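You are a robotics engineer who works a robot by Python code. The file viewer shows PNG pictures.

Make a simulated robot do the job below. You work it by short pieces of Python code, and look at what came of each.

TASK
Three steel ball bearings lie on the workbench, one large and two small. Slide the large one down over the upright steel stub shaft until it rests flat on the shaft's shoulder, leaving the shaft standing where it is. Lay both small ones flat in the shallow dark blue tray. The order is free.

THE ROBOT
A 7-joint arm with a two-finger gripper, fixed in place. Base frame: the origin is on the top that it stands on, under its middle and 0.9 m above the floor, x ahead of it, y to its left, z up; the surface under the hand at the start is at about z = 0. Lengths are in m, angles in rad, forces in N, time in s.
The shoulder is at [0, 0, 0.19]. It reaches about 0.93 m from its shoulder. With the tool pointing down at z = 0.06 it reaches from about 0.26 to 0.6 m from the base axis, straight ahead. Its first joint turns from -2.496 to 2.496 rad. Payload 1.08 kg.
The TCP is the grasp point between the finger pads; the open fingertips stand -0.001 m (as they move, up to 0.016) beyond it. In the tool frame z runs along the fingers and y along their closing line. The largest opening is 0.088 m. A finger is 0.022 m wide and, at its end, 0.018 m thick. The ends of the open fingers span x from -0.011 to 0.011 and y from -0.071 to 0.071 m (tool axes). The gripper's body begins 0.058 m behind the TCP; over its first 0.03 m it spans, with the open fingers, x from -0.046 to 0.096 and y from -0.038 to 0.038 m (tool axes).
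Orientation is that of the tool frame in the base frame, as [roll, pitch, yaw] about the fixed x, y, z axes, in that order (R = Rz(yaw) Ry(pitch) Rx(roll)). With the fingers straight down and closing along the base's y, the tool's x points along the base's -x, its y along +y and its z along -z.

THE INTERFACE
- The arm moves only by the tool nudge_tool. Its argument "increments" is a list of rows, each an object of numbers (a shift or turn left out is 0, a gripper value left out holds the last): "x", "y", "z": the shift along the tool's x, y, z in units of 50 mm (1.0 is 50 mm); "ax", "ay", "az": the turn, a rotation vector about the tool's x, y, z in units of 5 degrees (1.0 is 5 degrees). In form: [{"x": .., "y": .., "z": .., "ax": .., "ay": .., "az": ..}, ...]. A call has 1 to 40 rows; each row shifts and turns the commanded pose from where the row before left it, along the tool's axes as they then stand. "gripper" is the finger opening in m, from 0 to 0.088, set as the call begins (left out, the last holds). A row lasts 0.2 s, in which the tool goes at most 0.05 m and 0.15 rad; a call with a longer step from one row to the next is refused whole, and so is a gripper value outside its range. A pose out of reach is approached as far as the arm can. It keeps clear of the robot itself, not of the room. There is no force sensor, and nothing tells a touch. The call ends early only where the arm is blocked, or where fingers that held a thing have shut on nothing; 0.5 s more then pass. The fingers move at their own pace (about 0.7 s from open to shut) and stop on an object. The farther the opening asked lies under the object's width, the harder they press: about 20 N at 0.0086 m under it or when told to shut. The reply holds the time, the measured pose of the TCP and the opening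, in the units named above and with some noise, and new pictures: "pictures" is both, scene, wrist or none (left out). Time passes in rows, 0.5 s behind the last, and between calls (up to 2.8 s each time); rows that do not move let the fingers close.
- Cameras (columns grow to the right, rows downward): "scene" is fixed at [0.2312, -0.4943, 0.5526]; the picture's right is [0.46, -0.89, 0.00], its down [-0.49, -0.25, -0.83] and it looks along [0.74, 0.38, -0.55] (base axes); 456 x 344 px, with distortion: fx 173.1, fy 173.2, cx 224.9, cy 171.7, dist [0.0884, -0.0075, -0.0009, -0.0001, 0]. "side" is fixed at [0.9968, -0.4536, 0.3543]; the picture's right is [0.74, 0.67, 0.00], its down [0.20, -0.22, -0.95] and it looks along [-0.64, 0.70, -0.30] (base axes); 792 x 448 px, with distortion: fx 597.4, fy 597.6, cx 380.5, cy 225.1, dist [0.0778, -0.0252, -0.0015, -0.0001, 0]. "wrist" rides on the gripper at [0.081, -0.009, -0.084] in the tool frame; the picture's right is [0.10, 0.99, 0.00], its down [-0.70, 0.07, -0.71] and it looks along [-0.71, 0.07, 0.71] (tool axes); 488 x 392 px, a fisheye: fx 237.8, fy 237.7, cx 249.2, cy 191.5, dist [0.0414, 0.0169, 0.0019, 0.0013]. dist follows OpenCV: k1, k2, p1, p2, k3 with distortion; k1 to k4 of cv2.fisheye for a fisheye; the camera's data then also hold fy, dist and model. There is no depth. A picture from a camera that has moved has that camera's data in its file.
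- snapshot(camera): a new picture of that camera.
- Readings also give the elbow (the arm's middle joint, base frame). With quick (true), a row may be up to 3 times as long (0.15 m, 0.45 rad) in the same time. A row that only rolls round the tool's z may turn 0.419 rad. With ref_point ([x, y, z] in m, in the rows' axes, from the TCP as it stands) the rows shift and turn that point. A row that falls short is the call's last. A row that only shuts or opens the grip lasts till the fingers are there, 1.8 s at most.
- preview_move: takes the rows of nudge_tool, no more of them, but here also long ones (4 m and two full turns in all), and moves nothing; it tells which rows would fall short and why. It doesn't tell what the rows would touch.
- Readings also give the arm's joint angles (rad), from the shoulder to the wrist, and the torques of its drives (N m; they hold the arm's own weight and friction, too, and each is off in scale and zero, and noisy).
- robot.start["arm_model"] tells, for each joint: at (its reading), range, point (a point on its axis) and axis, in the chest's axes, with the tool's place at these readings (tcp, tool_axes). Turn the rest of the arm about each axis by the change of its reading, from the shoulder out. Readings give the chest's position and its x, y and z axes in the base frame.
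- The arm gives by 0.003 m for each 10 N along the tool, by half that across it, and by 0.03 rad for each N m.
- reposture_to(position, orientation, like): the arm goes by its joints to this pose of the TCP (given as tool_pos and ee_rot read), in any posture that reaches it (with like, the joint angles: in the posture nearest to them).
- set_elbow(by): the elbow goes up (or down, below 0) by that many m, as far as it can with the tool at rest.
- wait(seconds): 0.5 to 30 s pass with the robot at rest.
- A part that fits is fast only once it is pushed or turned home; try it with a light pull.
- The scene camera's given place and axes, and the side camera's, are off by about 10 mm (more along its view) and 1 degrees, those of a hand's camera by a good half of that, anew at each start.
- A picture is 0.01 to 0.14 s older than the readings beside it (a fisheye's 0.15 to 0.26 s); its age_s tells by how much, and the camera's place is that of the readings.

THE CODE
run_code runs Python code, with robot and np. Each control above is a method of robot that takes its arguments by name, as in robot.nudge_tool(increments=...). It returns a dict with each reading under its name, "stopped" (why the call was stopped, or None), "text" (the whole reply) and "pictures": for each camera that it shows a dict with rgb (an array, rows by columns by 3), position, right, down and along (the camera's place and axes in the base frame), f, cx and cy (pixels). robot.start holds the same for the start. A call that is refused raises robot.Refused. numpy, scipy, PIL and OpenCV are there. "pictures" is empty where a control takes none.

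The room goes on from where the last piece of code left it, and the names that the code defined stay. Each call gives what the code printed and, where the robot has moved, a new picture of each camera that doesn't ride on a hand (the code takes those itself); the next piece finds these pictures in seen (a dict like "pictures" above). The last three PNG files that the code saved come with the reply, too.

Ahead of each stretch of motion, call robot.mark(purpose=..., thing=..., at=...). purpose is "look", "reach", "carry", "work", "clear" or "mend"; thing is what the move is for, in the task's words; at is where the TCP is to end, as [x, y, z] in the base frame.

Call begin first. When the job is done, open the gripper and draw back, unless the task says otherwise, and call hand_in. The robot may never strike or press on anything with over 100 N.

Request:
begin()

```text
The code runs in /workdir/runs/start0.
t: 0.0
tool_pos: [0.4322, 0.1041, 0.3085]
ee_rot: [-3.14, 0.001, 3.139]
gripper_width: 0.0879
joint angles: [-0.218, 0.185, -0.014, 0.305, 0.023, 0.456, 0.229]
joint torques: [-1.17, -7.86, -0.17, -2.25, -0.02, 0.0, 0.09]
elbow: [0.2596, 0.0609, 0.5892]
chest position: [-0.0001, -0.0003, 0.2748]
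chest axes: [[1.0, -0.0004, 0.0], [0.0004, 1.0, 0.0], [0.0, 0.0, 1.0]]
at 0 s; pictures: scene, side
```

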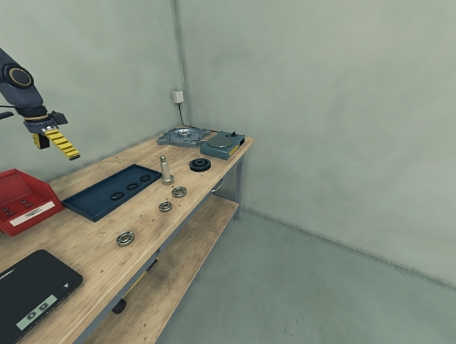

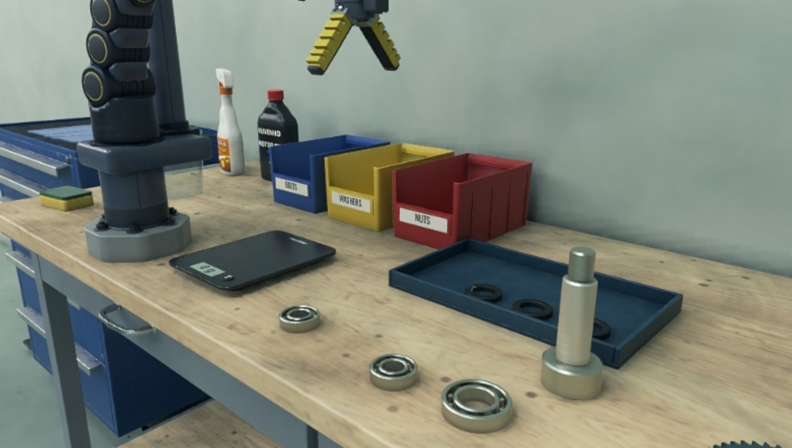

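```python
import cv2, json
from PIL import Image
print({k:v for k,v in robot.start.items() if k not in ('pictures',)})
for c,p in robot.start['pictures'].items():
    print(c,{k:v for k,v in p.items() if k!='rgb'})
w=robot.snapshot(camera='wrist')
print(w['text'])
p=w['pictures']['wrist']; print({k:v for k,v in p.items() if k!='rgb'})
def sv(rgb,name,s=2,box=None):
    if box: rgb=rgb[box[1]:box[3],box[0]:box[2]]
    Image.fromarray(cv2.resize(np.asarray(rgb,dtype=np.uint8),None,fx=s,fy=s,interpolation=cv2.INTER_CUBIC)).save(name)
W0=p
sv(p['rgb'],'w.png',2.5)
sv(robot.start['pictures']['side']['rgb'],'side.png',2.5,(250,200,750,448))
sv(robot.start['pictures']['scene']['rgb'],'scene.png',6,(50,130,230,270))
```

```text
{'stopped': None, 'text': 't: 0.0\ntool_pos: [0.4322, 0.1041, 0.3085]\nee_rot: [-3.14, 0.001, 3.139]\ngripper_width: 0.0879\njoint angles: [-0.218, 0.185, -0.014, 0.305, 0.023, 0.456, 0.229]\njoint torques: [-1.17, -7.86, -0.17, -2.25, -0.02, 0.0, 0.09]\nelbow: [0.2596, 0.0609, 0.5892]\nchest position: [-0.0001, -0.0003, 0.2748]\nchest axes: [[1.0, -0.0004, 0.0], [0.0004, 1.0, 0.0], [0.0, 0.0, 1.0]]', 't': 0.0, 'tool_pos': [0.4322, 0.1041, 0.3085], 'ee_rot': [-3.14, 0.001, 3.139], 'gripper_width': 0.0879, 'joint angles': [-0.218, 0.185, -0.014, 0.305, 0.023, 0.456, 0.229], 'joint torques': [-1.17, -7.86, -0.17, -2.25, -0.02, 0.0, 0.09], 'elbow': [0.2596, 0.0609, 0.5892], 'chest position': [-0.0001, -0.0003, 0.2748], 'chest axes': [[1.0, -0.0004, 0.0], [0.0004, 1.0, 0.0], [0.0, 0.0, 1.0]], 'arm_model': {'at': [-0.21852, 0.18518, -0.01326, 0.30473, 0.02304, 0.45588, 0.22829], 'range': [[-2.46091, 2.46091], [-0.41888, 0.64577], [-0.62832, 0.62832], [-0.29671, 0.64577], [-2.86234, 2.86234], [-0.68068, 0.68068], [-3.00197, 3.00197]], 'point': [[0.0, 0.0, -0.085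], [0.0299, 0.0066, 0.1074], [0.0875, 0.0202, 0.2026], [0.2614, 0.0639, 0.3146], [0.3149, 0.0763, 0.3032], [0.4332, 0.1038, 0.2077], [0.4332, 0.1038, 0.1477]], 'axis': [[0.0, 0.0, -1.0], [-0.6501, 2.9287, 0.0], [1.6588, 0.3682, -1.0548], [-0.9211, 3.8915, -0.09], [0.954, 0.2211, -0.2023], [-0.6774, 2.9225, 0.0], [-0.0004, -0.0001, -1.0]], 'slides': [False, False, False, False, False, False, False], 'tcp': [0.4332, 0.1038, 0.0328], 'tool_axes': [[-1.0, 0.0005, 0.0004], [0.0005, 1.0, -0.0001], [-0.0004, -0.0001, -1.0]]}}
scene {'position': array([ 0.2312, -0.4943,  0.5526]), 'right': array([ 0.4569, -0.8895,  0.    ]), 'down': array([-0.4928, -0.2531, -0.8325]), 'along': array([ 0.7405,  0.3804, -0.554 ]), 'f': 173.1, 'cx': 224.9, 'cy': 171.7, 'fy': 173.2, 'dist': array([ 0.0884, -0.0075, -0.0009, -0.0001,  0.    ]), 'model': 'radial', 'age_s': 0.105}
wrist {'position': array([0.3522, 0.0952, 0.3913]), 'right': array([-1.008e-01,  9.949e-01, -6.000e-04]), 'down': array([0.7002, 0.0713, 0.7104]), 'along': array([ 0.7068,  0.0712, -0.7038]), 'f': 237.8, 'cx': 249.2, 'cy': 191.5, 'fy': 237.7, 'dist': array([0.0414, 0.0169, 0.0019, 0.0013]), 'model': 'fisheye', 'age_s': 0.226}
side {'position': array([ 0.9968, -0.4536,  0.3543]), 'right': array([0.7383, 0.6744, 0.    ]), 'down': array([ 0.2039, -0.2233, -0.9532]), 'along': array([-0.6429,  0.7038, -0.3024]), 'f': 597.4, 'cx': 380.5, 'cy': 225.1, 'fy': 597.6, 'dist': array([ 0.0778, -0.0252, -0.0015, -0.0001,  0.    ]), 'model': 'radial', 'age_s': 0.1}
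taken
{'position': array([0.3522, 0.0952, 0.3913]), 'right': array([-1.008e-01,  9.949e-01, -6.000e-04]), 'down': array([0.7002, 0.0713, 0.7104]), 'along': array([ 0.7068,  0.0712, -0.7038]), 'f': 237.8, 'cx': 249.2, 'cy': 191.5, 'fy': 237.7, 'dist': array([0.0414, 0.0169, 0.0019, 0.0013]), 'model': 'fisheye', 'age_s': 0.226}
at 0 s; pictures: w.png, side.png, scene.png
```

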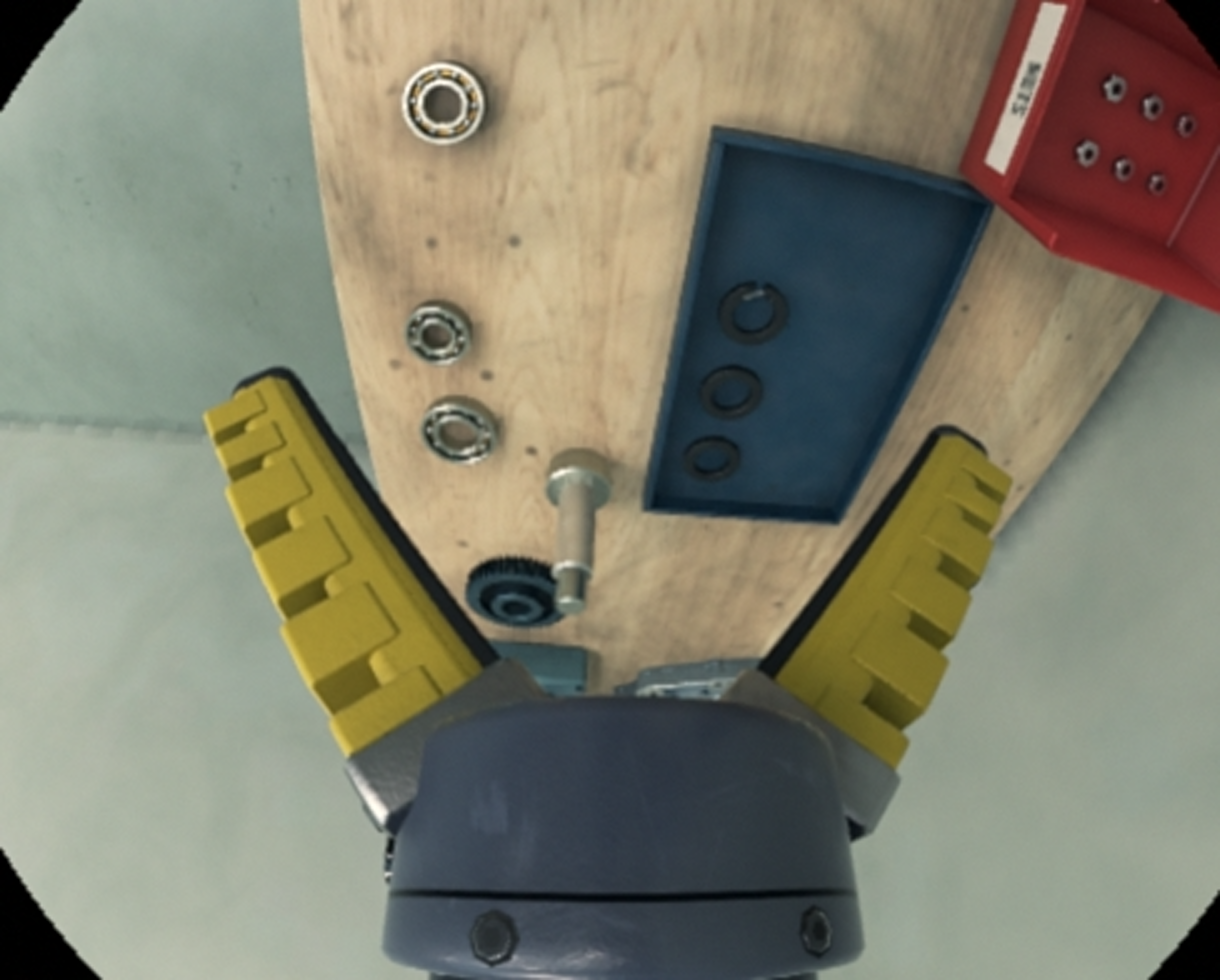

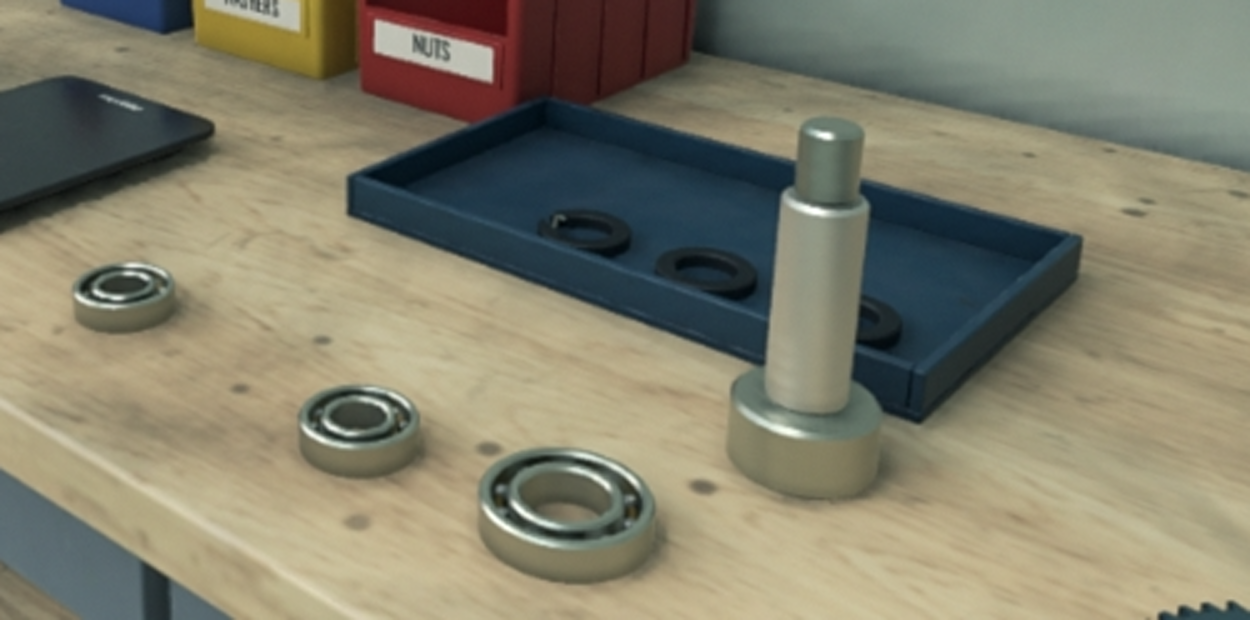

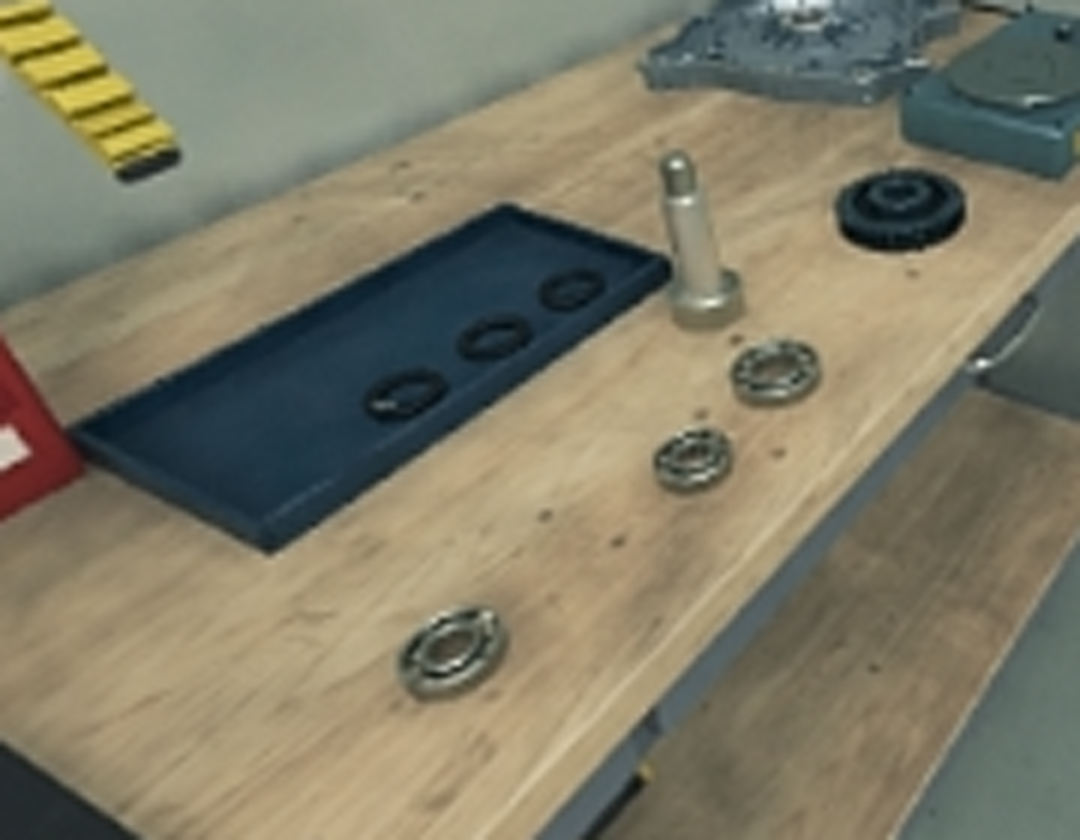

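```python
from scipy.spatial.transform import Rotation as Rot
from scipy.optimize import least_squares
def camR(p):
    M=np.array([p['right'],p['down'],p['along']]).T
    u,_,vt=np.linalg.svd(M); return u@vt
def camK(p): return np.array([[p['f'],0,p['cx']],[0,p['fy'],p['cy']],[0,0,1.]])
def ray(p,uv):
    uv=np.array(uv,float).reshape(-1,1,2)
    if p['model']=='fisheye': n=cv2.fisheye.undistortPoints(uv,camK(p),np.array(p['dist'],float))
    else: n=cv2.undistortPoints(uv,camK(p),np.array(p['dist'],float))
    n=n.reshape(-1,2); d=np.c_[n,np.ones(len(n))]@camR(p).T
    return (d/np.linalg.norm(d,axis=1)[:,None]).squeeze()
def proj(p,X):
    X=np.array(X,float).reshape(-1,3); c=(X-p['position'])@camR(p)
    if p['model']=='fisheye':
        r=np.hypot(c[:,0],c[:,1]); th=np.arctan2(r,c[:,2]); k=p['dist']
        td=th*(1+k[0]*th**2+k[1]*th**4+k[2]*th**6+k[3]*th**8)
        n=c[:,:2]*(td/np.maximum(r,1e-12))[:,None]
        uv=n*[p['f'],p['fy']]+[p['cx'],p['cy']]
    else:
        uv=cv2.projectPoints(c,np.zeros(3),np.zeros(3),camK(p),np.array(p['dist'],float))[0].reshape(-1,2)
    return uv.squeeze()
def onz(p,uv,z):
    d=ray(p,uv); return p['position']+d*((z-p['position'][2])/d[...,2])[...,None]
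def tri(obs):
    A=np.zeros((3,3));b=np.zeros(3)
    for p,uv in obs:
        d=ray(p,uv);M=np.eye(3)-np.outer(d,d);A+=M;b+=M@p['position']
    X=np.linalg.solve(A,b); return X,[np.round(proj(p,X)-uv,1) for p,uv in obs]
np.set_printoptions(precision=4,suppress=True,linewidth=150)
S0=robot.start['pictures']['side'];C0=robot.start['pictures']['scene']
def un(uv,s,box=(0,0)): return (np.array(uv,float)+.5)/s-.5+np.array(box[:2])
fw=lambda *uv:un(uv,2.5); fs=lambda *uv:un(uv,2.5,(250,200)); fc=lambda *uv:un(uv,6,(50,130))
pts={'s1':(fw(443,102),fs(124,286),fc(452,648)),
's2':(fw(438,335),fs(359,415),fc(694,456)),
'L':(fw(460,433),fs(566,492),fc(776,368)),
'top':(fw(571,604),fs(832,127),fc(675,159)),
'trayA':(fw(713,127),fs(349,177),fc(268,530)),
'trayB':(fw(645,511),fs(918,372),fc(672,258)),
'trayC':(fw(839,523),fs(1082,238),fc(507,204)),
'trayD':(fw(994,194),fs(545,98),fc(68,430)),
'k1':(fw(514,241),fs(322,341),fc(546,516)),
'k2':(fw(432,243),fs(240,388),fc(618,541)),
'k3':(fw(487,375),fs(489,449),fc(701,414)),
'k4':(fw(396,364),fs(357,522),fc(779,453)),
'k5':(fw(531,451),fs(703,487),fc(736,340)),
}
for k,(a,b,c) in pts.items():
    print(k,*tri([(W0,a),(S0,b),(C0,c)]), onz(W0,a,0.0 if k[0]=='k' else .013), onz(S0,b,0.0 if k[0]=='k' else .013))
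```

```text
s1 [ 0.4265 -0.001   0.0062] [array([5.5, 2.7]), array([-6.6, -2.2]), array([1.2, 0.2])] [ 0.4209 -0.0077  0.013 ] [ 0.449  -0.0084  0.013 ]
s2 [ 0.6044 -0.0155  0.0058] [array([4.4, 3.5]), array([-7.7, -1.6]), array([0.8, 0.7])] [ 0.5923 -0.0214  0.013 ] [ 0.6209 -0.0215  0.013 ]
L [ 0.7063 -0.0057  0.0066] [array([3.9, 3.9]), array([-8.8, -0.9]), array([0.9, 0.8])] [ 0.69   -0.0119  0.013 ] [ 0.7189 -0.0092  0.013 ]
top [0.7538 0.1037 0.1446] [array([4.8, 4.6]), array([-8.7,  0. ]), array([1.8, 1.2])] [0.9442 0.093  0.013 ] [0.6118 0.463  0.013 ]
trayA [0.4316 0.1675 0.0163] [array([6.4, 6.1]), array([-7.7, -0.2]), array([1.3, 0.6])] [0.4242 0.1567 0.013 ] [0.4354 0.1809 0.013 ]
trayB [0.7787 0.1668 0.0169] [array([3.4, 3.1]), array([-7., -0.]), array([1.3, 0.7])] [0.7727 0.158  0.013 ] [0.7818 0.1794 0.013 ]
trayC [0.7825 0.3736 0.014 ] [array([4.1, 3.1]), array([-6.8,  0.9]), array([2.1, 0.7])] [0.7726 0.3582 0.013 ] [0.7875 0.3853 0.013 ]
trayD [0.4328 0.3764 0.0127] [array([6. , 5.2]), array([-5.5,  0.6]), array([2.6, 1. ])] [0.427  0.3599 0.013 ] [0.4386 0.3848 0.013 ]
k1 [ 0.5274  0.0436 -0.0075] [array([5.2, 3. ]), array([-6.8, -2.4]), array([1.5, 0.5])] [0.5189 0.0353 0.    ] [0.5475 0.0346 0.    ]
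k2 [ 0.5312 -0.0171 -0.0065] [array([4.8, 2.9]), array([-6.6, -2.9]), array([1.2, 0.7])] [ 0.5229 -0.0237  0.    ] [ 0.5501 -0.0245  0.    ]
k3 [ 0.6499  0.0201 -0.0072] [array([4.6, 3.4]), array([-7.7, -2.7]), array([1.4, 0.9])] [0.6365 0.0123 0.    ] [0.6661 0.0121 0.    ]
k4 [ 0.6429 -0.0592 -0.0073] [array([4.1, 3. ]), array([-7.4, -3. ]), array([1. , 0.9])] [ 0.6303 -0.0643  0.    ] [ 0.6588 -0.066   0.    ]
k5 [ 0.7336  0.0573 -0.0072] [array([4.3, 3.3]), array([-8.5, -2.4]), array([1.6, 0.9])] [0.7174 0.0482 0.    ] [0.7474 0.0492 0.    ]
at 0 s; pictures: none, as the robot has not moved
```

```python
def avg(cam,n=8):
    ps=[robot.snapshot(camera=cam)['pictures'][cam] for _ in range(n)]
    p=dict(ps[-1]); p['rgb']=np.mean([q['rgb'].astype(float) for q in ps],0)
    for k in ('position','right','down','along'): p[k]=np.mean([q[k] for q in ps],0)
    p['sd']=np.std([q['rgb'].astype(float) for q in ps],0).mean(); p['psd']=np.std([q['position'] for q in ps],0)
    return p
W0=avg('wrist');S0=avg('side');C0=avg('scene')
print(W0['sd'],S0['sd'],C0['sd'],W0['psd'])
print(robot.snapshot(camera='wrist').keys())
def Rof(e): return Rot.from_euler('xyz',e).as_matrix()
cur_p=np.array(robot.start['tool_pos']);cur_R=Rof(robot.start['ee_rot'])
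def row(p0,R0,p1,R1):
    d=R0.T@(p1-p0)/0.05; a=Rot.from_matrix(R0.T@R1).as_rotvec()/np.radians(5)
    return dict(x=float(d[0]),y=float(d[1]),z=float(d[2]),ax=float(a[0]),ay=float(a[1]),az=float(a[2]))
Rdown=np.diag([-1.,1,-1])
def Rt(yaw,tilt): # deg; tilt>0: fingers point outward
    return Rot.from_euler('z',yaw,degrees=True).as_matrix()@Rot.from_euler('y',-tilt,degrees=True).as_matrix()@Rdown
print(Rt(0,30))
r=robot.preview_move(increments=[row(cur_p,cur_R,np.array([.75,.1,.17]),Rt(7.6,45))]);print(r)
r=robot.preview_move(increments=[row(cur_p,cur_R,np.array([.70,0,.01]),Rt(0,45))]);print(r)
sv(S0['rgb'],'side.png',5,(270,0,430,100))
sv(C0['rgb'],'scene.png',8,(0,90,110,180))
sv(W0['rgb'],'w.png',3)
```

```text
6.914815127430499 0.6970086471307747 0.695589633129311 [0. 0. 0.]
dict_keys(['stopped', 'text', 'taken', 'pictures'])
[[-0.866  0.     0.5  ]
 [ 0.     1.     0.   ]
 [-0.5    0.    -0.866]]
{'stopped': None, 'text': "would fall short: row 1 (row 1: the arm can't take that pose from this posture; short by 0.011 m and 0.017 rad; no clear posture reaches the last pose from here; it does with the tool turned by [0.157, -0.175, 0.122] rad about the base axes)", 'would fall short': "row 1 (row 1: the arm can't take that pose from this posture; short by 0.011 m and 0.017 rad; no clear posture reaches the last pose from here; it does with the tool turned by [0.157, -0.175, 0.122] rad about the base axes)", 'pictures': {}}
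{'stopped': None, 'text': 'every row is in reach', 'every row is in reach': '', 'pictures': {}}
at 0 s; pictures: scene, side, side.png, scene.png, w.png
```

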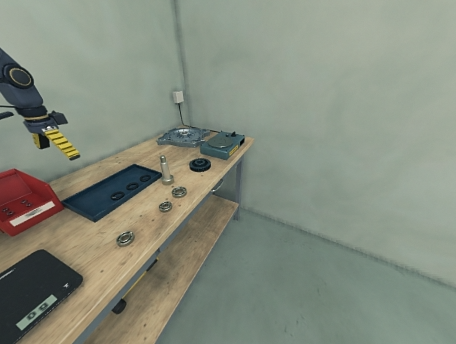

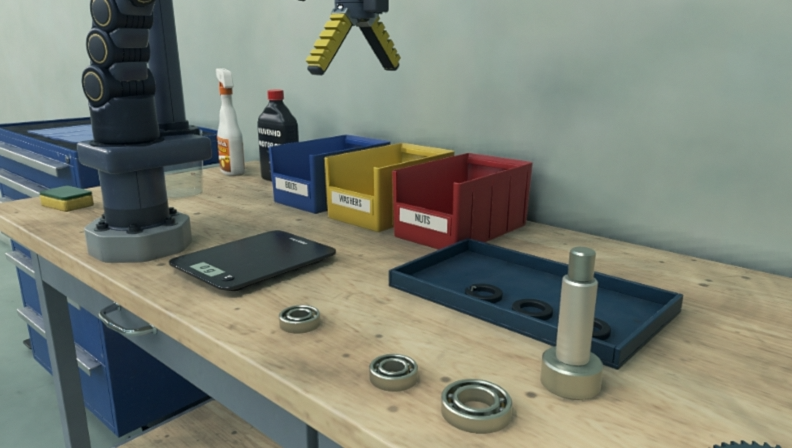

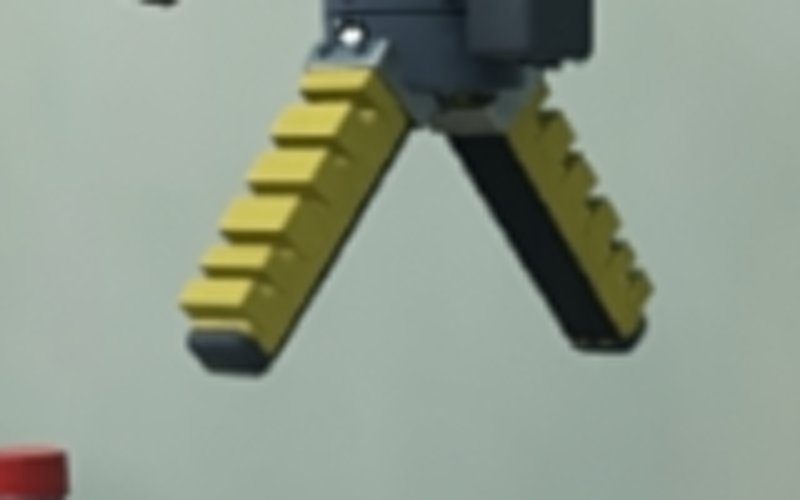

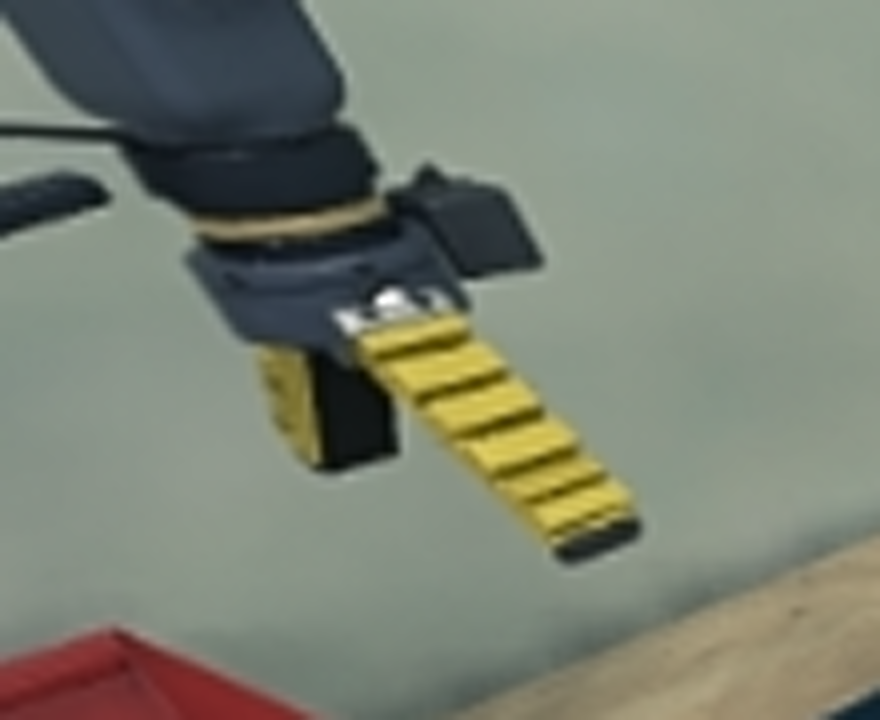

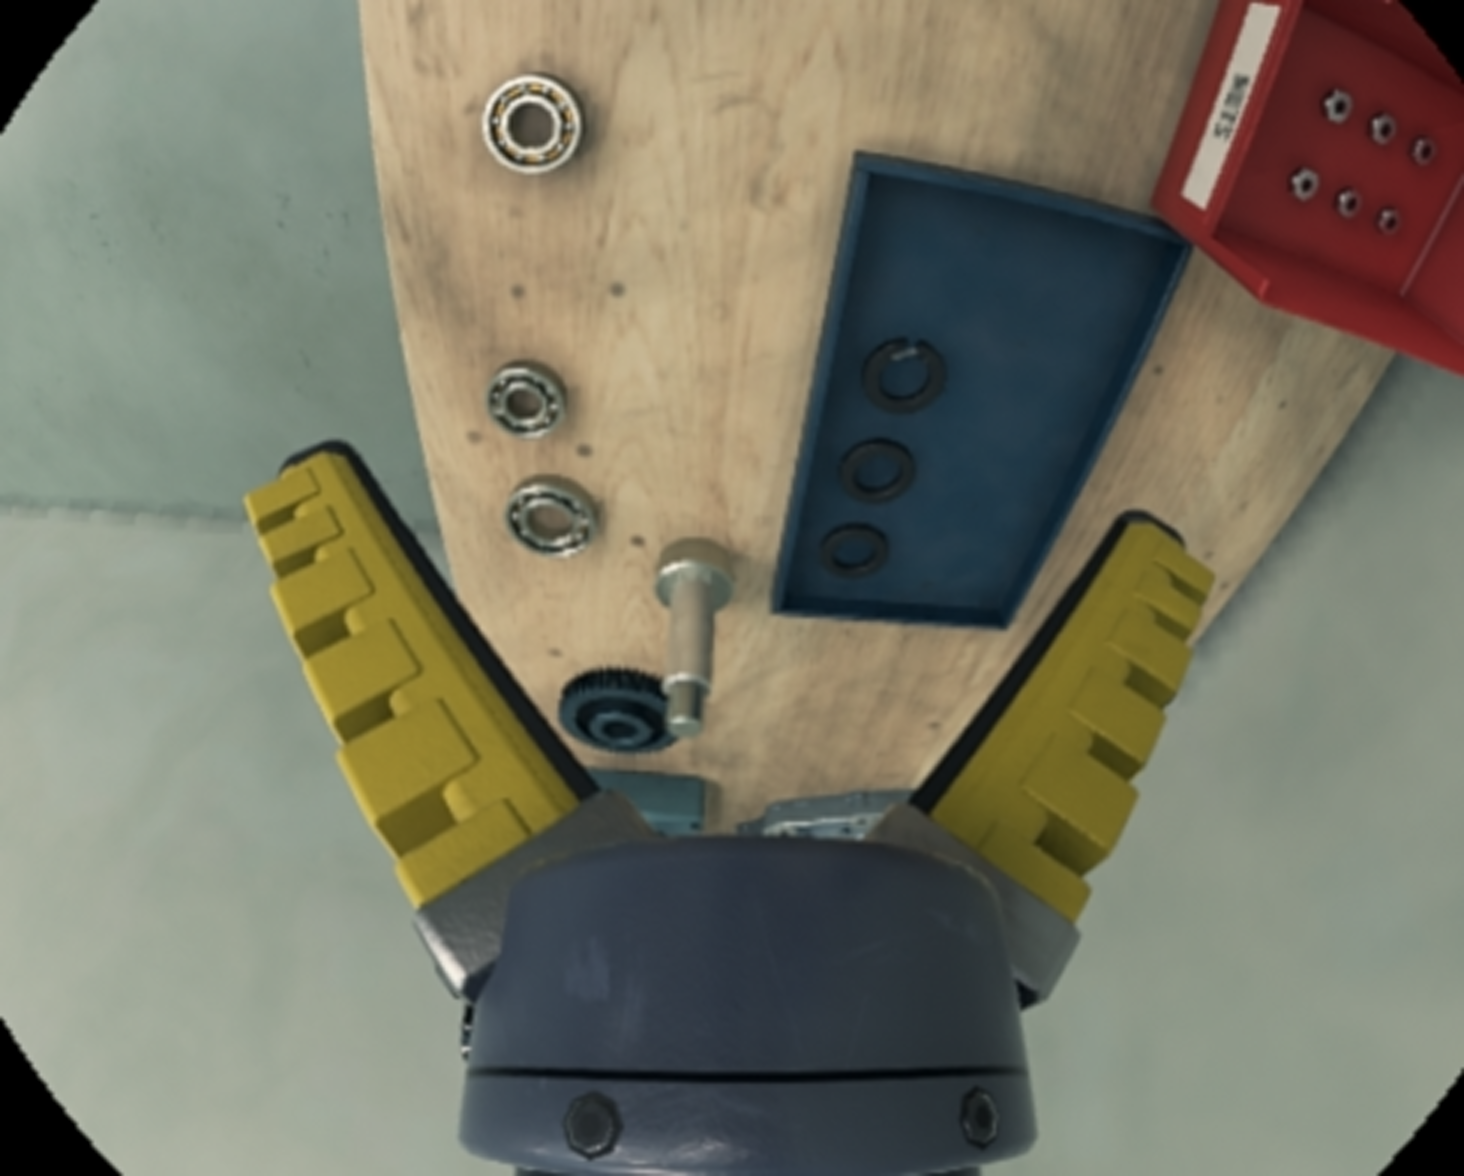

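```python
am=robot.start['arm_model'];chest=np.array([0,0,0.275])
def fk(q):
    R=np.eye(3);t=np.zeros(3)
    for i in range(7):
        Ri=Rot.from_rotvec(np.array(am['axis'][i])*(q[i]-am['at'][i])).as_matrix();p=np.array(am['point'][i])
        t=t+R@(p-Ri@p);R=R@Ri
    return R@np.array(am['tcp'])+t+chest,R@np.array(am['tool_axes']).T
lo,hi=np.array(am['range']).T
def ik(p,R,q0,w3=0.02):
    def f(q):
        a,b=fk(q);return np.r_[(a-p)*10,Rot.from_matrix(b@R.T).as_rotvec(),w3*q[2]]
    s=least_squares(f,np.clip(q0,lo+1e-3,hi-1e-3),bounds=(lo,hi));return s.x,np.linalg.norm(s.fun[:3])/10,np.linalg.norm(s.fun[3:6])
Rz=lambda d:Rot.from_euler('z',d,degrees=True).as_matrix()
def Rf(yaw,tilt): return Rt(yaw,tilt)@Rz(180)
for name,p in [('L',[.675,-.012,.016]),('top',[.725,.093,.175]),('sh',[.725,.093,.046]),('s2',[.58,-.02,.016])]:
    az=np.degrees(np.arctan2(p[1],p[0]))
    for tilt in (45,50):
      for dy in (-20,-10,0,10,20):
        res=[ik(np.array(p),Rf(az+dy,tilt),np.array([0,.45,0,.1,0,.2,s*2.8])) for s in (1,-1)]
        q,e1,e2=min(res,key=lambda r:r[1]*10+r[2]+.02*abs(r[0][2]))
        print(name,tilt,dy,q.round(2),round(e1,4),round(e2,4))
# rough bundle
def adj(p,v):
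    q=dict(p);R=Rot.from_rotvec(v[3:]).as_matrix()@camR(p);q['position']=p['position']+v[:3];q['right'],q['down'],q['along']=R.T;return q
names=list(pts);X0=np.array([tri(list(zip((W0,S0,C0),pts[k])))[0] for k in names])
def f(v):
    cams=[adj(c,v[6*i:6*i+6]) for i,c in enumerate((W0,S0,C0))];X=v[18:].reshape(-1,3);r=[]
    for i,c in enumerate(cams): r.append(((proj(c,X)-np.array([pts[k][i] for k in names]))/.6).ravel())
    r.append(v[:18]/np.r_[[.004]*3,[.006]*3,[.008]*3,[.012]*3,[.008]*3,[.012]*3])
    r.append([X[i,2]/.0003 for i,k in enumerate(names) if k[0]=='k'])
    tz=X[[i for i,k in enumerate(names) if k[:2]=='tr'],2]; r.append((tz-tz.mean())/.0005)
    return np.concatenate(r)
s=least_squares(f,np.r_[np.zeros(18),X0.ravel()]);print(s.cost,s.x[:18].reshape(3,6))
for k,x in zip(names,s.x[18:].reshape(-1,3)):print(k,x)
Wa,Sa,Ca=[adj(c,s.x[6*i:6*i+6]) for i,c in enumerate((W0,S0,C0))]
sv(S0['rgb'],'a.png',7,(520,235,630,410));sv(S0['rgb'],'b.png',8,(360,340,525,440));sv(S0['rgb'],'c.png',4,(60,120,340,345))
```

```text
L 45 -20 [-0.02  0.58 -0.02 -0.01 -0.3   0.18 -2.61] 0.0483 0.2112
L 45 -10 [-0.    0.58 -0.01 -0.01 -0.16  0.17 -2.87] 0.0468 0.1597
L 45 0 [ 0.02  0.58  0.02 -0.01  0.12  0.17  3.  ] 0.0463 0.1446
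L 45 10 [ 0.05  0.58  0.   -0.01  0.16  0.17  2.87] 0.0468 0.1597
L 45 20 [ 0.07  0.58  0.01 -0.01  0.3   0.18  2.61] 0.0483 0.2113
L 50 -20 [-0.03  0.59 -0.02 -0.01 -0.35  0.17 -2.58] 0.0475 0.1942
L 50 -10 [-0.01  0.59 -0.01 -0.01 -0.18  0.16 -2.85] 0.0458 0.127
L 50 0 [ 0.02  0.59  0.02 -0.01  0.12  0.15  3.  ] 0.0453 0.0987
L 50 10 [ 0.05  0.59  0.   -0.01  0.18  0.16  2.85] 0.0458 0.1271
L 50 20 [ 0.08  0.59  0.01 -0.01  0.35  0.17  2.57] 0.0475 0.1943
top 45 -20 [-0.16  0.49 -0.02 -0.01 -0.27  0.24 -2.68] 0.0433 0.2867
top 45 -10 [-0.14  0.49 -0.01 -0.01 -0.14  0.23 -2.91] 0.0416 0.2511
top 45 0 [-0.14  0.49  0.03 -0.01  0.11  0.22  3.  ] 0.041 0.2469
top 45 10 [-0.1   0.49  0.01 -0.01  0.14  0.23  2.91] 0.0416 0.2511
top 45 20 [-0.08  0.49  0.02 -0.01  0.28  0.24  2.68] 0.0433 0.2868
top 50 -20 [-0.17  0.5  -0.02 -0.01 -0.32  0.22 -2.65] 0.0416 0.2511
top 50 -10 [-0.15  0.5  -0.01 -0.01 -0.17  0.21 -2.89] 0.0395 0.2078
top 50 0 [-0.14  0.5   0.03 -0.01  0.11  0.21  3.  ] 0.0388 0.1999
top 50 10 [-0.1   0.5   0.01 -0.01  0.17  0.21  2.89] 0.0395 0.2079
top 50 20 [-0.08  0.5   0.02 -0.01  0.32  0.22  2.65] 0.0416 0.2512
sh 45 -20 [-0.15  0.56 -0.01 -0.01 -0.22  0.17 -2.71] 0.0825 0.2952
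sh 45 -10 [-0.14  0.56 -0.01 -0.01 -0.11  0.17 -2.92] 0.0817 0.2402
sh 45 0 [-0.13  0.56  0.02 -0.01  0.11  0.16  3.  ] 0.0815 0.2241
sh 45 10 [-0.11  0.56  0.   -0.01  0.11  0.17  2.92] 0.0817 0.2402
sh 45 20 [-0.09  0.56  0.01 -0.01  0.21  0.17  2.71] 0.0826 0.2953
sh 50 -20 [-0.16  0.56 -0.01 -0.01 -0.24  0.16 -2.7 ] 0.0819 0.2656
sh 50 -10 [-0.14  0.56 -0.01 -0.01 -0.12  0.15 -2.92] 0.081 0.1935
sh 50 0 [-0.13  0.56  0.02 -0.01  0.12  0.15  3.  ] 0.0808 0.1671
sh 50 10 [-0.1   0.56  0.   -0.01  0.12  0.15  2.92] 0.081 0.1936
sh 50 20 [-0.09  0.56  0.01 -0.01  0.24  0.16  2.7 ] 0.0819 0.2657
s2 45 -20 [ 0.09  0.53  0.    0.2   1.51 -0.07  1.84] 0.0 0.0
s2 45 -10 [-0.28  0.52  0.1   0.18 -1.11  0.08 -1.83] 0.0 0.0001
s2 45 0 [0.03 0.5  0.02 0.17 0.12 0.06 3.  ] 0.0 0.0
s2 45 10 [ 0.36  0.52 -0.1   0.18  1.11  0.08  1.83] 0.0 0.0001
s2 45 20 [-0.02  0.53 -0.    0.2  -1.52 -0.07 -1.83] 0.0 0.0
s2 50 -20 [ 0.08  0.53  0.    0.19  1.27 -0.08  2.07] 0.0 0.0
s2 50 -10 [ 0.11  0.52  0.    0.19  0.92 -0.03  2.29] 0.0 0.0
s2 50 0 [-0.02  0.51  0.02  0.18 -0.14  0.01 -3.  ] 0.0 0.0
s2 50 10 [-0.04  0.52 -0.    0.19 -0.93 -0.03 -2.28] 0.0 0.0
s2 50 20 [-0.01  0.53 -0.    0.19 -1.28 -0.08 -2.07] 0.0 0.0
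14.220701586534057 [[ 0.0024 -0.0001  0.0061 -0.0028 -0.0005 -0.0007]
 [-0.0121  0.0022 -0.0033  0.0008  0.0086  0.015 ]
 [ 0.0024 -0.0016 -0.0007 -0.0058  0.0047 -0.0041]]
s1 [ 0.4241 -0.0113  0.0126]
s2 [ 0.5993 -0.0248  0.0131]
L [ 0.6989 -0.0142  0.0145]
top [0.7445 0.093  0.1493]
trayA [0.4274 0.155  0.025 ]
trayB [0.7663 0.1543 0.0252]
trayC [0.7684 0.3525 0.0251]
trayD [0.4282 0.354  0.0251]
k1 [ 0.5235  0.0324 -0.    ]
k2 [ 0.5276 -0.0275  0.    ]
k3 [ 0.6439  0.0095 -0.    ]
k4 [ 0.6379 -0.0686 -0.    ]
k5 [0.7254 0.0465 0.    ]
at 0 s; pictures: a.png, b.png, c.png
```

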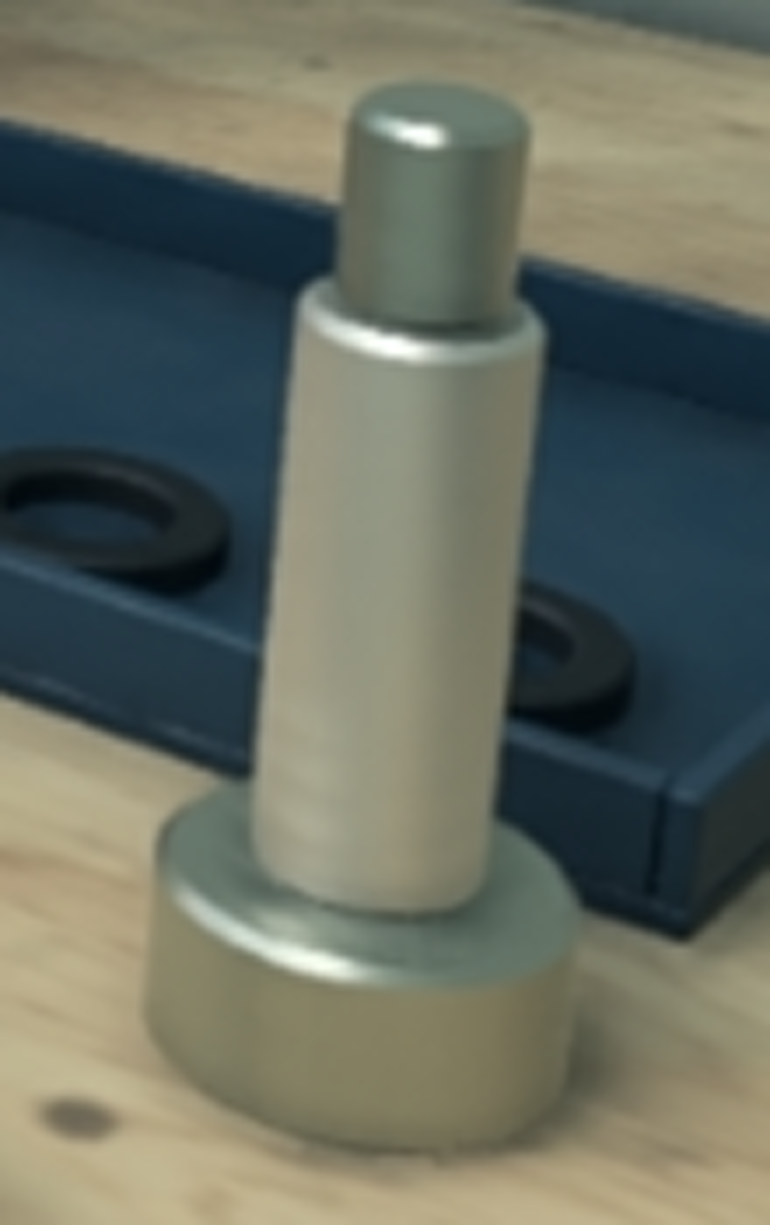

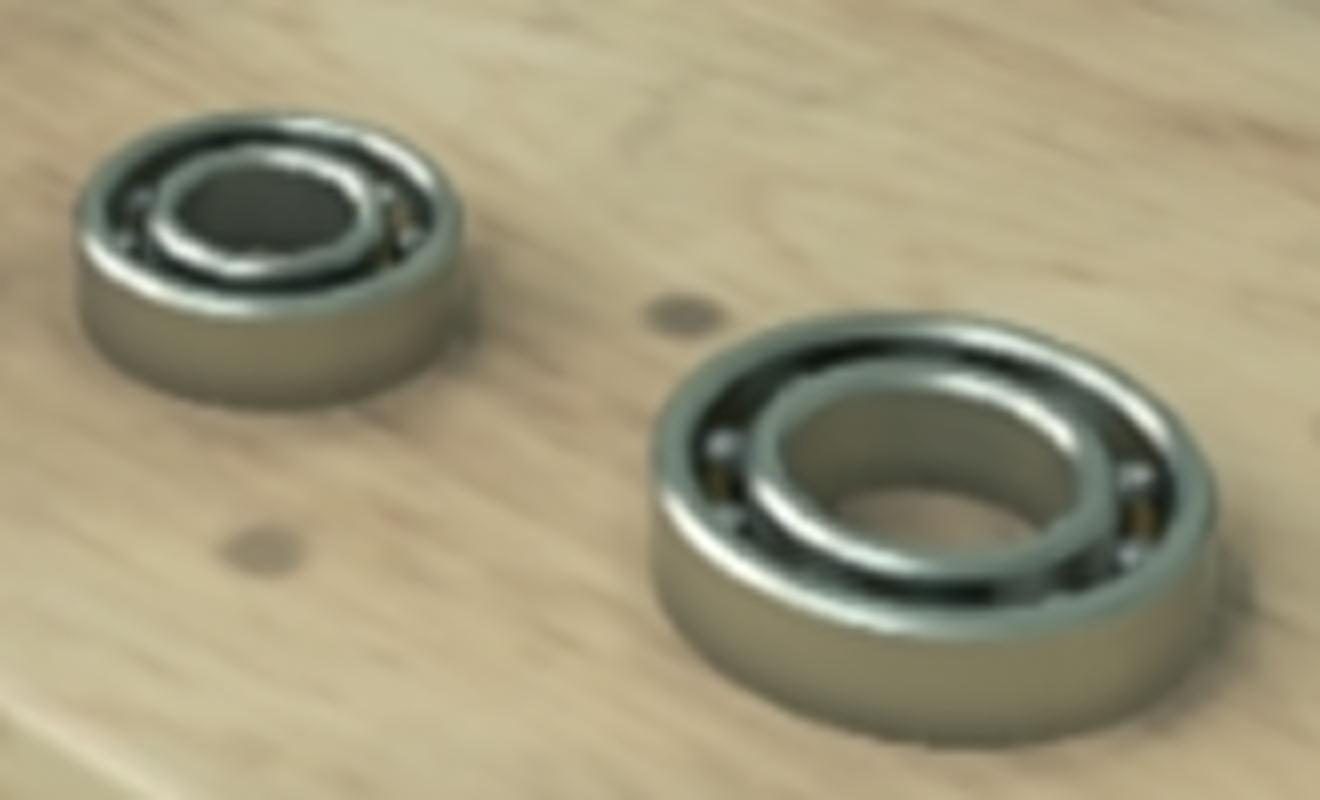

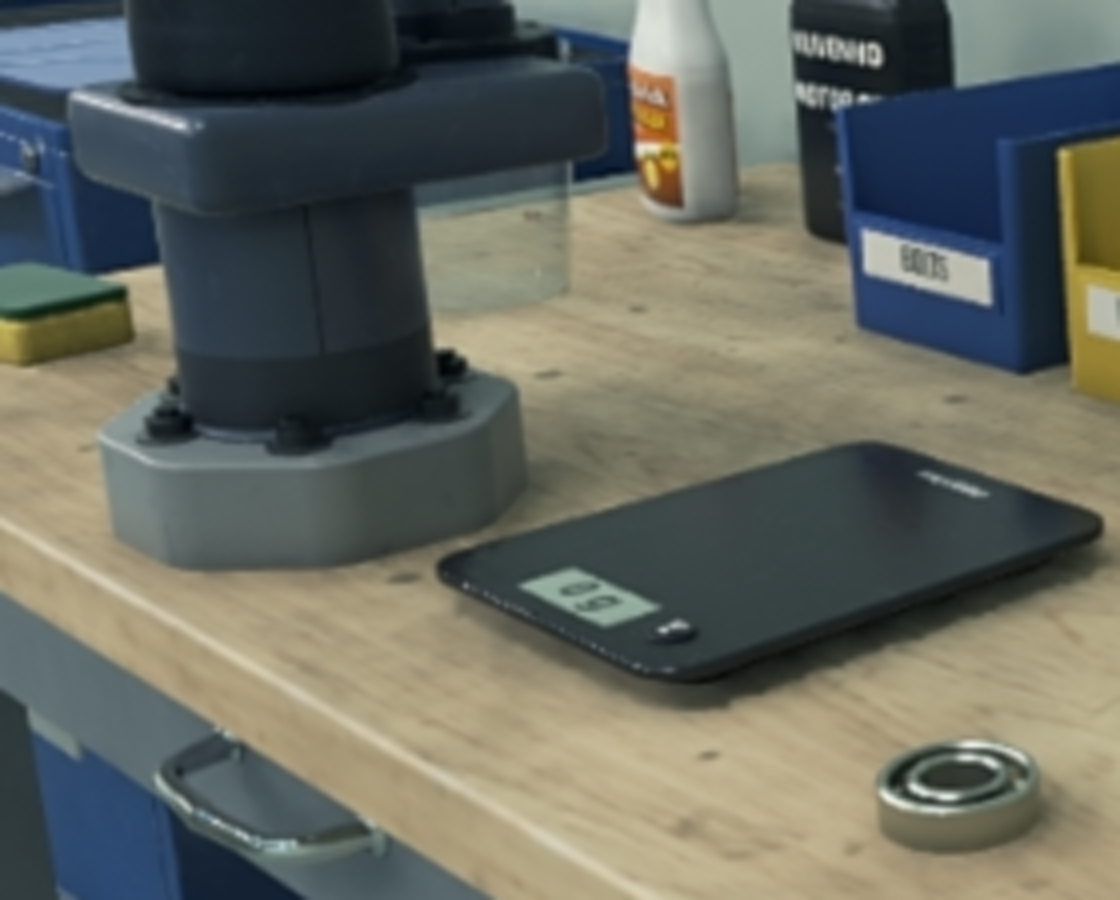

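```python
def chain(poses,p0=None,R0=None):
    p0=cur_p if p0 is None else p0;R0=cur_R if R0 is None else R0;rows=[]
    for p,R in poses:
        p=np.array(p,float);rows.append(row(p0,R0,p,R));p0,R0=p,R
    return rows
import time
t0=time.time()
for sg in (1,-1):
  for tilt in (35,40,45,50):
    for dy in (0,10):
        d=-sg*dy
        P=[([.43,.05,.2],Rt(sg*80,0)),([.424,-.011,.015],Rt(sg*160,0)),([.5,.1,.15],Rt(sg*165,0)),([.62,-.013,.1],Rf(-1+d,tilt)),([.685,-.014,.015],Rf(-1+d,tilt)),([.69,.03,.175],Rf(3+d,tilt)),([.732,.091,.172],Rf(7+d,tilt)),([.732,.091,.11],Rf(7+d,tilt)),([.732,.091,.045],Rf(7+d,tilt))]
        print(sg,tilt,d,robot.preview_move(increments=chain(P))['text'][:420])
print(time.time()-t0)
```

```text
1 35 0 would fall short: row 7, 8, 9 (row 7: joint 7 at its end (1 is at the shoulder); short by 0.045 m and 0.052 rad; no clear posture reaches the last pose from here; it does with the tool turned by [0.035, -0.262, 0.0] rad about the base axes)
1 35 -10 would fall short: row 7, 8, 9 (row 7: the arm can't take that pose from this posture; short by 0.029 m and 0.035 rad; no clear posture reaches the last pose from here; it does with the tool turned by [0.14, -0.192, 0.105] rad about the base axes)
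1 40 0 would fall short: row 7, 8, 9 (row 7: joint 7 at its end (1 is at the shoulder); short by 0.017 m and 0.017 rad; no clear posture reaches the last pose from here; it does with the tool turned by [0.157, -0.175, 0.122] rad about the base axes)
1 40 -10 would fall short: row 7, 8, 9 (row 7: the arm can't take that pose from this posture; short by 0.006 m and 0.0 rad; no clear posture reaches the last pose from here; it does with the tool turned by [0.14, -0.192, 0.122] rad about the base axes)
1 45 0 would fall short: row 9 (row 9: joint 7 at its end (1 is at the shoulder); short by 0.023 m and 0.0 rad; no clear posture reaches the last pose from here; it does with the tool turned by [0.157, -0.175, 0.122] rad about the base axes)
1 45 -10 would fall short: row 9 (row 9: joint 2 at its end (1 is at the shoulder); short by 0.011 m and 0.0 rad; no clear posture reaches the last pose from here; it does with the tool turned by [0.192, -0.017, 0.192] rad about the base axes)
1 50 0 would fall short: row 5, 6 (row 5: joint 7 at its end (1 is at the shoulder); short by 0.082 m and 0.0 rad; another posture of the arm reaches the last pose)
1 50 -10 every row is in reach
-1 35 0 would fall short: row 7, 8, 9 (row 7: joint 7 at its end (1 is at the shoulder); short by 0.042 m and 0.035 rad; no clear posture reaches the last pose from here; it does with the tool turned by [0.035, -0.262, 0.0] rad about the base axes)
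-1 35 10 would fall short: row 7, 8, 9 (row 7: the arm can't take that pose from this posture; short by 0.03 m and 0.035 rad; no clear posture reaches the last pose from here; it does with the tool turned by [0.07, -0.244, 0.0] rad about the base axes)
-1 40 0 would fall short: row 7, 8, 9 (row 7: joint 7 at its end (1 is at the shoulder); short by 0.017 m and 0.017 rad; no clear posture reaches the last pose from here; it does with the tool turned by [0.157, -0.175, 0.122] rad about the base axes)
-1 40 10 would fall short: row 7, 8, 9 (row 7: the arm can't take that pose from this posture; short by 0.006 m and 0.0 rad; no clear posture reaches the last pose from here; it does with the tool turned by [0.07, -0.244, 0.0] rad about the base axes)
-1 45 0 would fall short: row 5, 9 (row 5: joint 7 at its end (1 is at the shoulder); short by 0.084 m and 0.0 rad; no clear posture reaches the last pose from here; it does with the tool turned by [0.157, -0.175, 0.122] rad about the base axes)
-1 45 10 would fall short: row 9 (row 9: joint 2 at its end (1 is at the shoulder); short by 0.012 m and 0.0 rad; no clear posture reaches the last pose from here; it does with the tool turned by [0.175, -0.14, 0.122] rad about the base axes)
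-1 50 0 would fall short: row 4, 5, 6 (row 4: joint 3, 7 at its end (1 is at the shoulder); short by 0.11 m and 0.593 rad; another posture of the arm reaches the last pose)
-1 50 10 every row is in reach
15.933277130126953
at 0 s; pictures: scene, side
```

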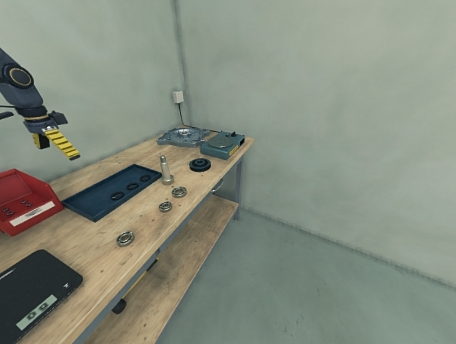

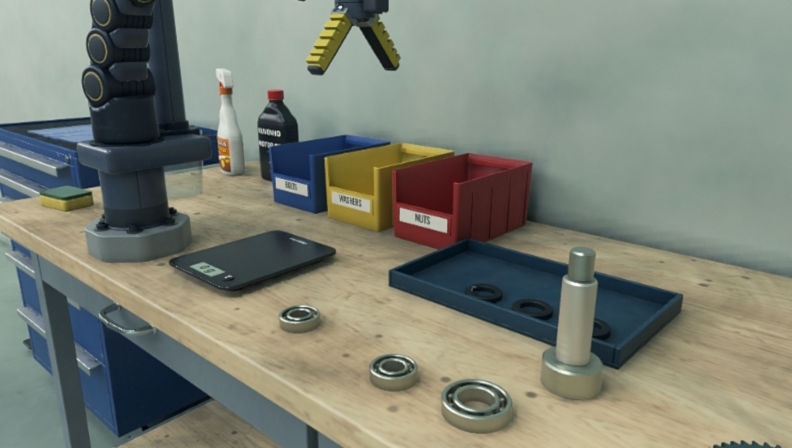

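```python
def totool(p,tp,tR):
    q=dict(p);q['position']=tR.T@(p['position']-tp);q['right'],q['down'],q['along']=(tR.T@camR(p)).T;return q
Wt=totool(W0,cur_p,cur_R);print(Wt['position'],camR(Wt).T)
def onx(p,uv,x):
    d=ray(p,uv);return p['position']+d*(x-p['position'][0])/d[0]
for n,uv in dict(Ltip=(347,444),Lmid=(475,620),Lroot=(600,790),Lout=(280,468),Rtip=(1124,513),Rmid=(1020,655),Rroot=(908,802),Rout=(1184,535)).items():
    print(n,onx(Wt,un(uv,3),.011))
St=totool(Sa,cur_p,cur_R);Ct=totool(Ca,cur_p,cur_R)
print('box',tri([(St,un((505,62),5,(270,0))),(Ct,un((543,266),8,(0,90)))]))
print('box in',tri([(St,un((468,57),5,(270,0))),(Ct,un((460,277),8,(0,90)))]))
print('hinge',tri([(St,un((350,36),5,(270,0))),(Ct,un((390,300),8,(0,90)))]))
print('tip',tri([(St,un((228,354),5,(270,0))),(Ct,un((597,545),8,(0,90)))]))
def circ(c,r,n=72,R=np.eye(3)):
    a=np.linspace(0,2*np.pi,n,endpoint=False);return np.array(c)+np.c_[r*np.cos(a),r*np.sin(a),0*a]@R.T
def overlay(p,curves,name,s,box,dots=True):
    im=cv2.resize(np.clip(p['rgb'][box[1]:box[3],box[0]:box[2]],0,255).astype(np.uint8),None,fx=s,fy=s,interpolation=cv2.INTER_CUBIC)
    for c in curves:
        uv=(proj(p,c).reshape(-1,2)-box[:2]+.5)*s-.5
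        for u in uv:
            if np.abs(u).max()<1e4: cv2.circle(im,(int(round(u[0])),int(round(u[1]))),1,(255,0,0),-1)
    if name: Image.fromarray(im).save(name)
    return im
def width(p,a,b,X):
    return 2*np.linalg.norm(np.array(X)-p['position'])*np.sin(np.arccos(ray(p,a)@ray(p,b))/2)
A=lambda *uv:un(uv,7,(520,235));B=lambda *uv:un(uv,8,(360,340))
print('pilot',width(Sa,A(341,200),A(526,215),[.7445,.093,.135]),'main',width(Sa,A(272,600),A(517,622),[.7445,.093,.075]),'base',width(Sa,A(148,930),A(576,975),[.7445,.093,.015]))
print('L',width(Sa,B(649,500),B(1218,540),[.699,-.014,.008]),'bore',width(Sa,B(782,452),B(1078,478),[.699,-.014,.015]),'s2',width(Sa,B(75,250),B(463,252),[.599,-.025,.007]),'s1',width(Sa,un((877,800),4,(60,120)),un((1042,790),4,(60,120)),[.424,-.011,.007]))
bear=lambda x,y,D,d,h,z=0:[circ([x,y,z],D/2),circ([x,y,z+h],D/2),circ([x,y,z+h],d/2),circ([x,y,z],d/2)]
overlay(Sa,bear(.6989,-.0142,.062,.032,.015)+bear(.5993,-.0248,.047,.022,.014),'b.png',8,(360,340,525,440))
shaft=lambda x,y:[circ([x,y,z],r) for z,r in [(0,.029),(.03,.029),(.03,.0158),(.118,.0158),(.118,.0115),(.15,.0115)]]
overlay(Sa,shaft(.7445,.093),'a.png',7,(520,235,630,410))
```

```text
[ 0.0799 -0.0092 -0.0829] [[ 0.1034  0.9946 -0.0011]
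 [-0.7007  0.072  -0.7098]
 [-0.7059  0.0741  0.7044]]
Ltip [ 0.011  -0.0712  0.0106]
Lmid [ 0.011  -0.037  -0.0257]
Lroot [ 0.011  -0.0179 -0.0478]
Lout [ 0.011  -0.081   0.0033]
Rtip [0.011  0.0666 0.0088]
Rmid [ 0.011   0.035  -0.0256]
Rroot [ 0.011   0.0157 -0.0476]
Rout [0.011  0.0784 0.0045]
box (array([-0.0344, -0.0203, -0.0743]), [array([ 0.8, -3. ]), array([0.5, 1.4])])
box in (array([-0.0159, -0.0142, -0.0754]), [array([ 0.6, -2.3]), array([0.4, 1.1])])
hinge (array([ 0.0077, -0.0308, -0.0792]), [array([ 0.4, -1.4]), array([0.3, 0.7])])
tip (array([ 0.0092, -0.0715, -0.0078]), [array([ 0.4, -1.2]), array([0.2, 0.5])])
pilot 0.024597481281753323 main 0.03356811557260834 base 0.0604032063803072
L 0.0687155423391708 bore 0.035713871541244537 s2 0.052579674991992856 s1 0.05274873093465434
at 0 s; pictures: b.png, a.png
```

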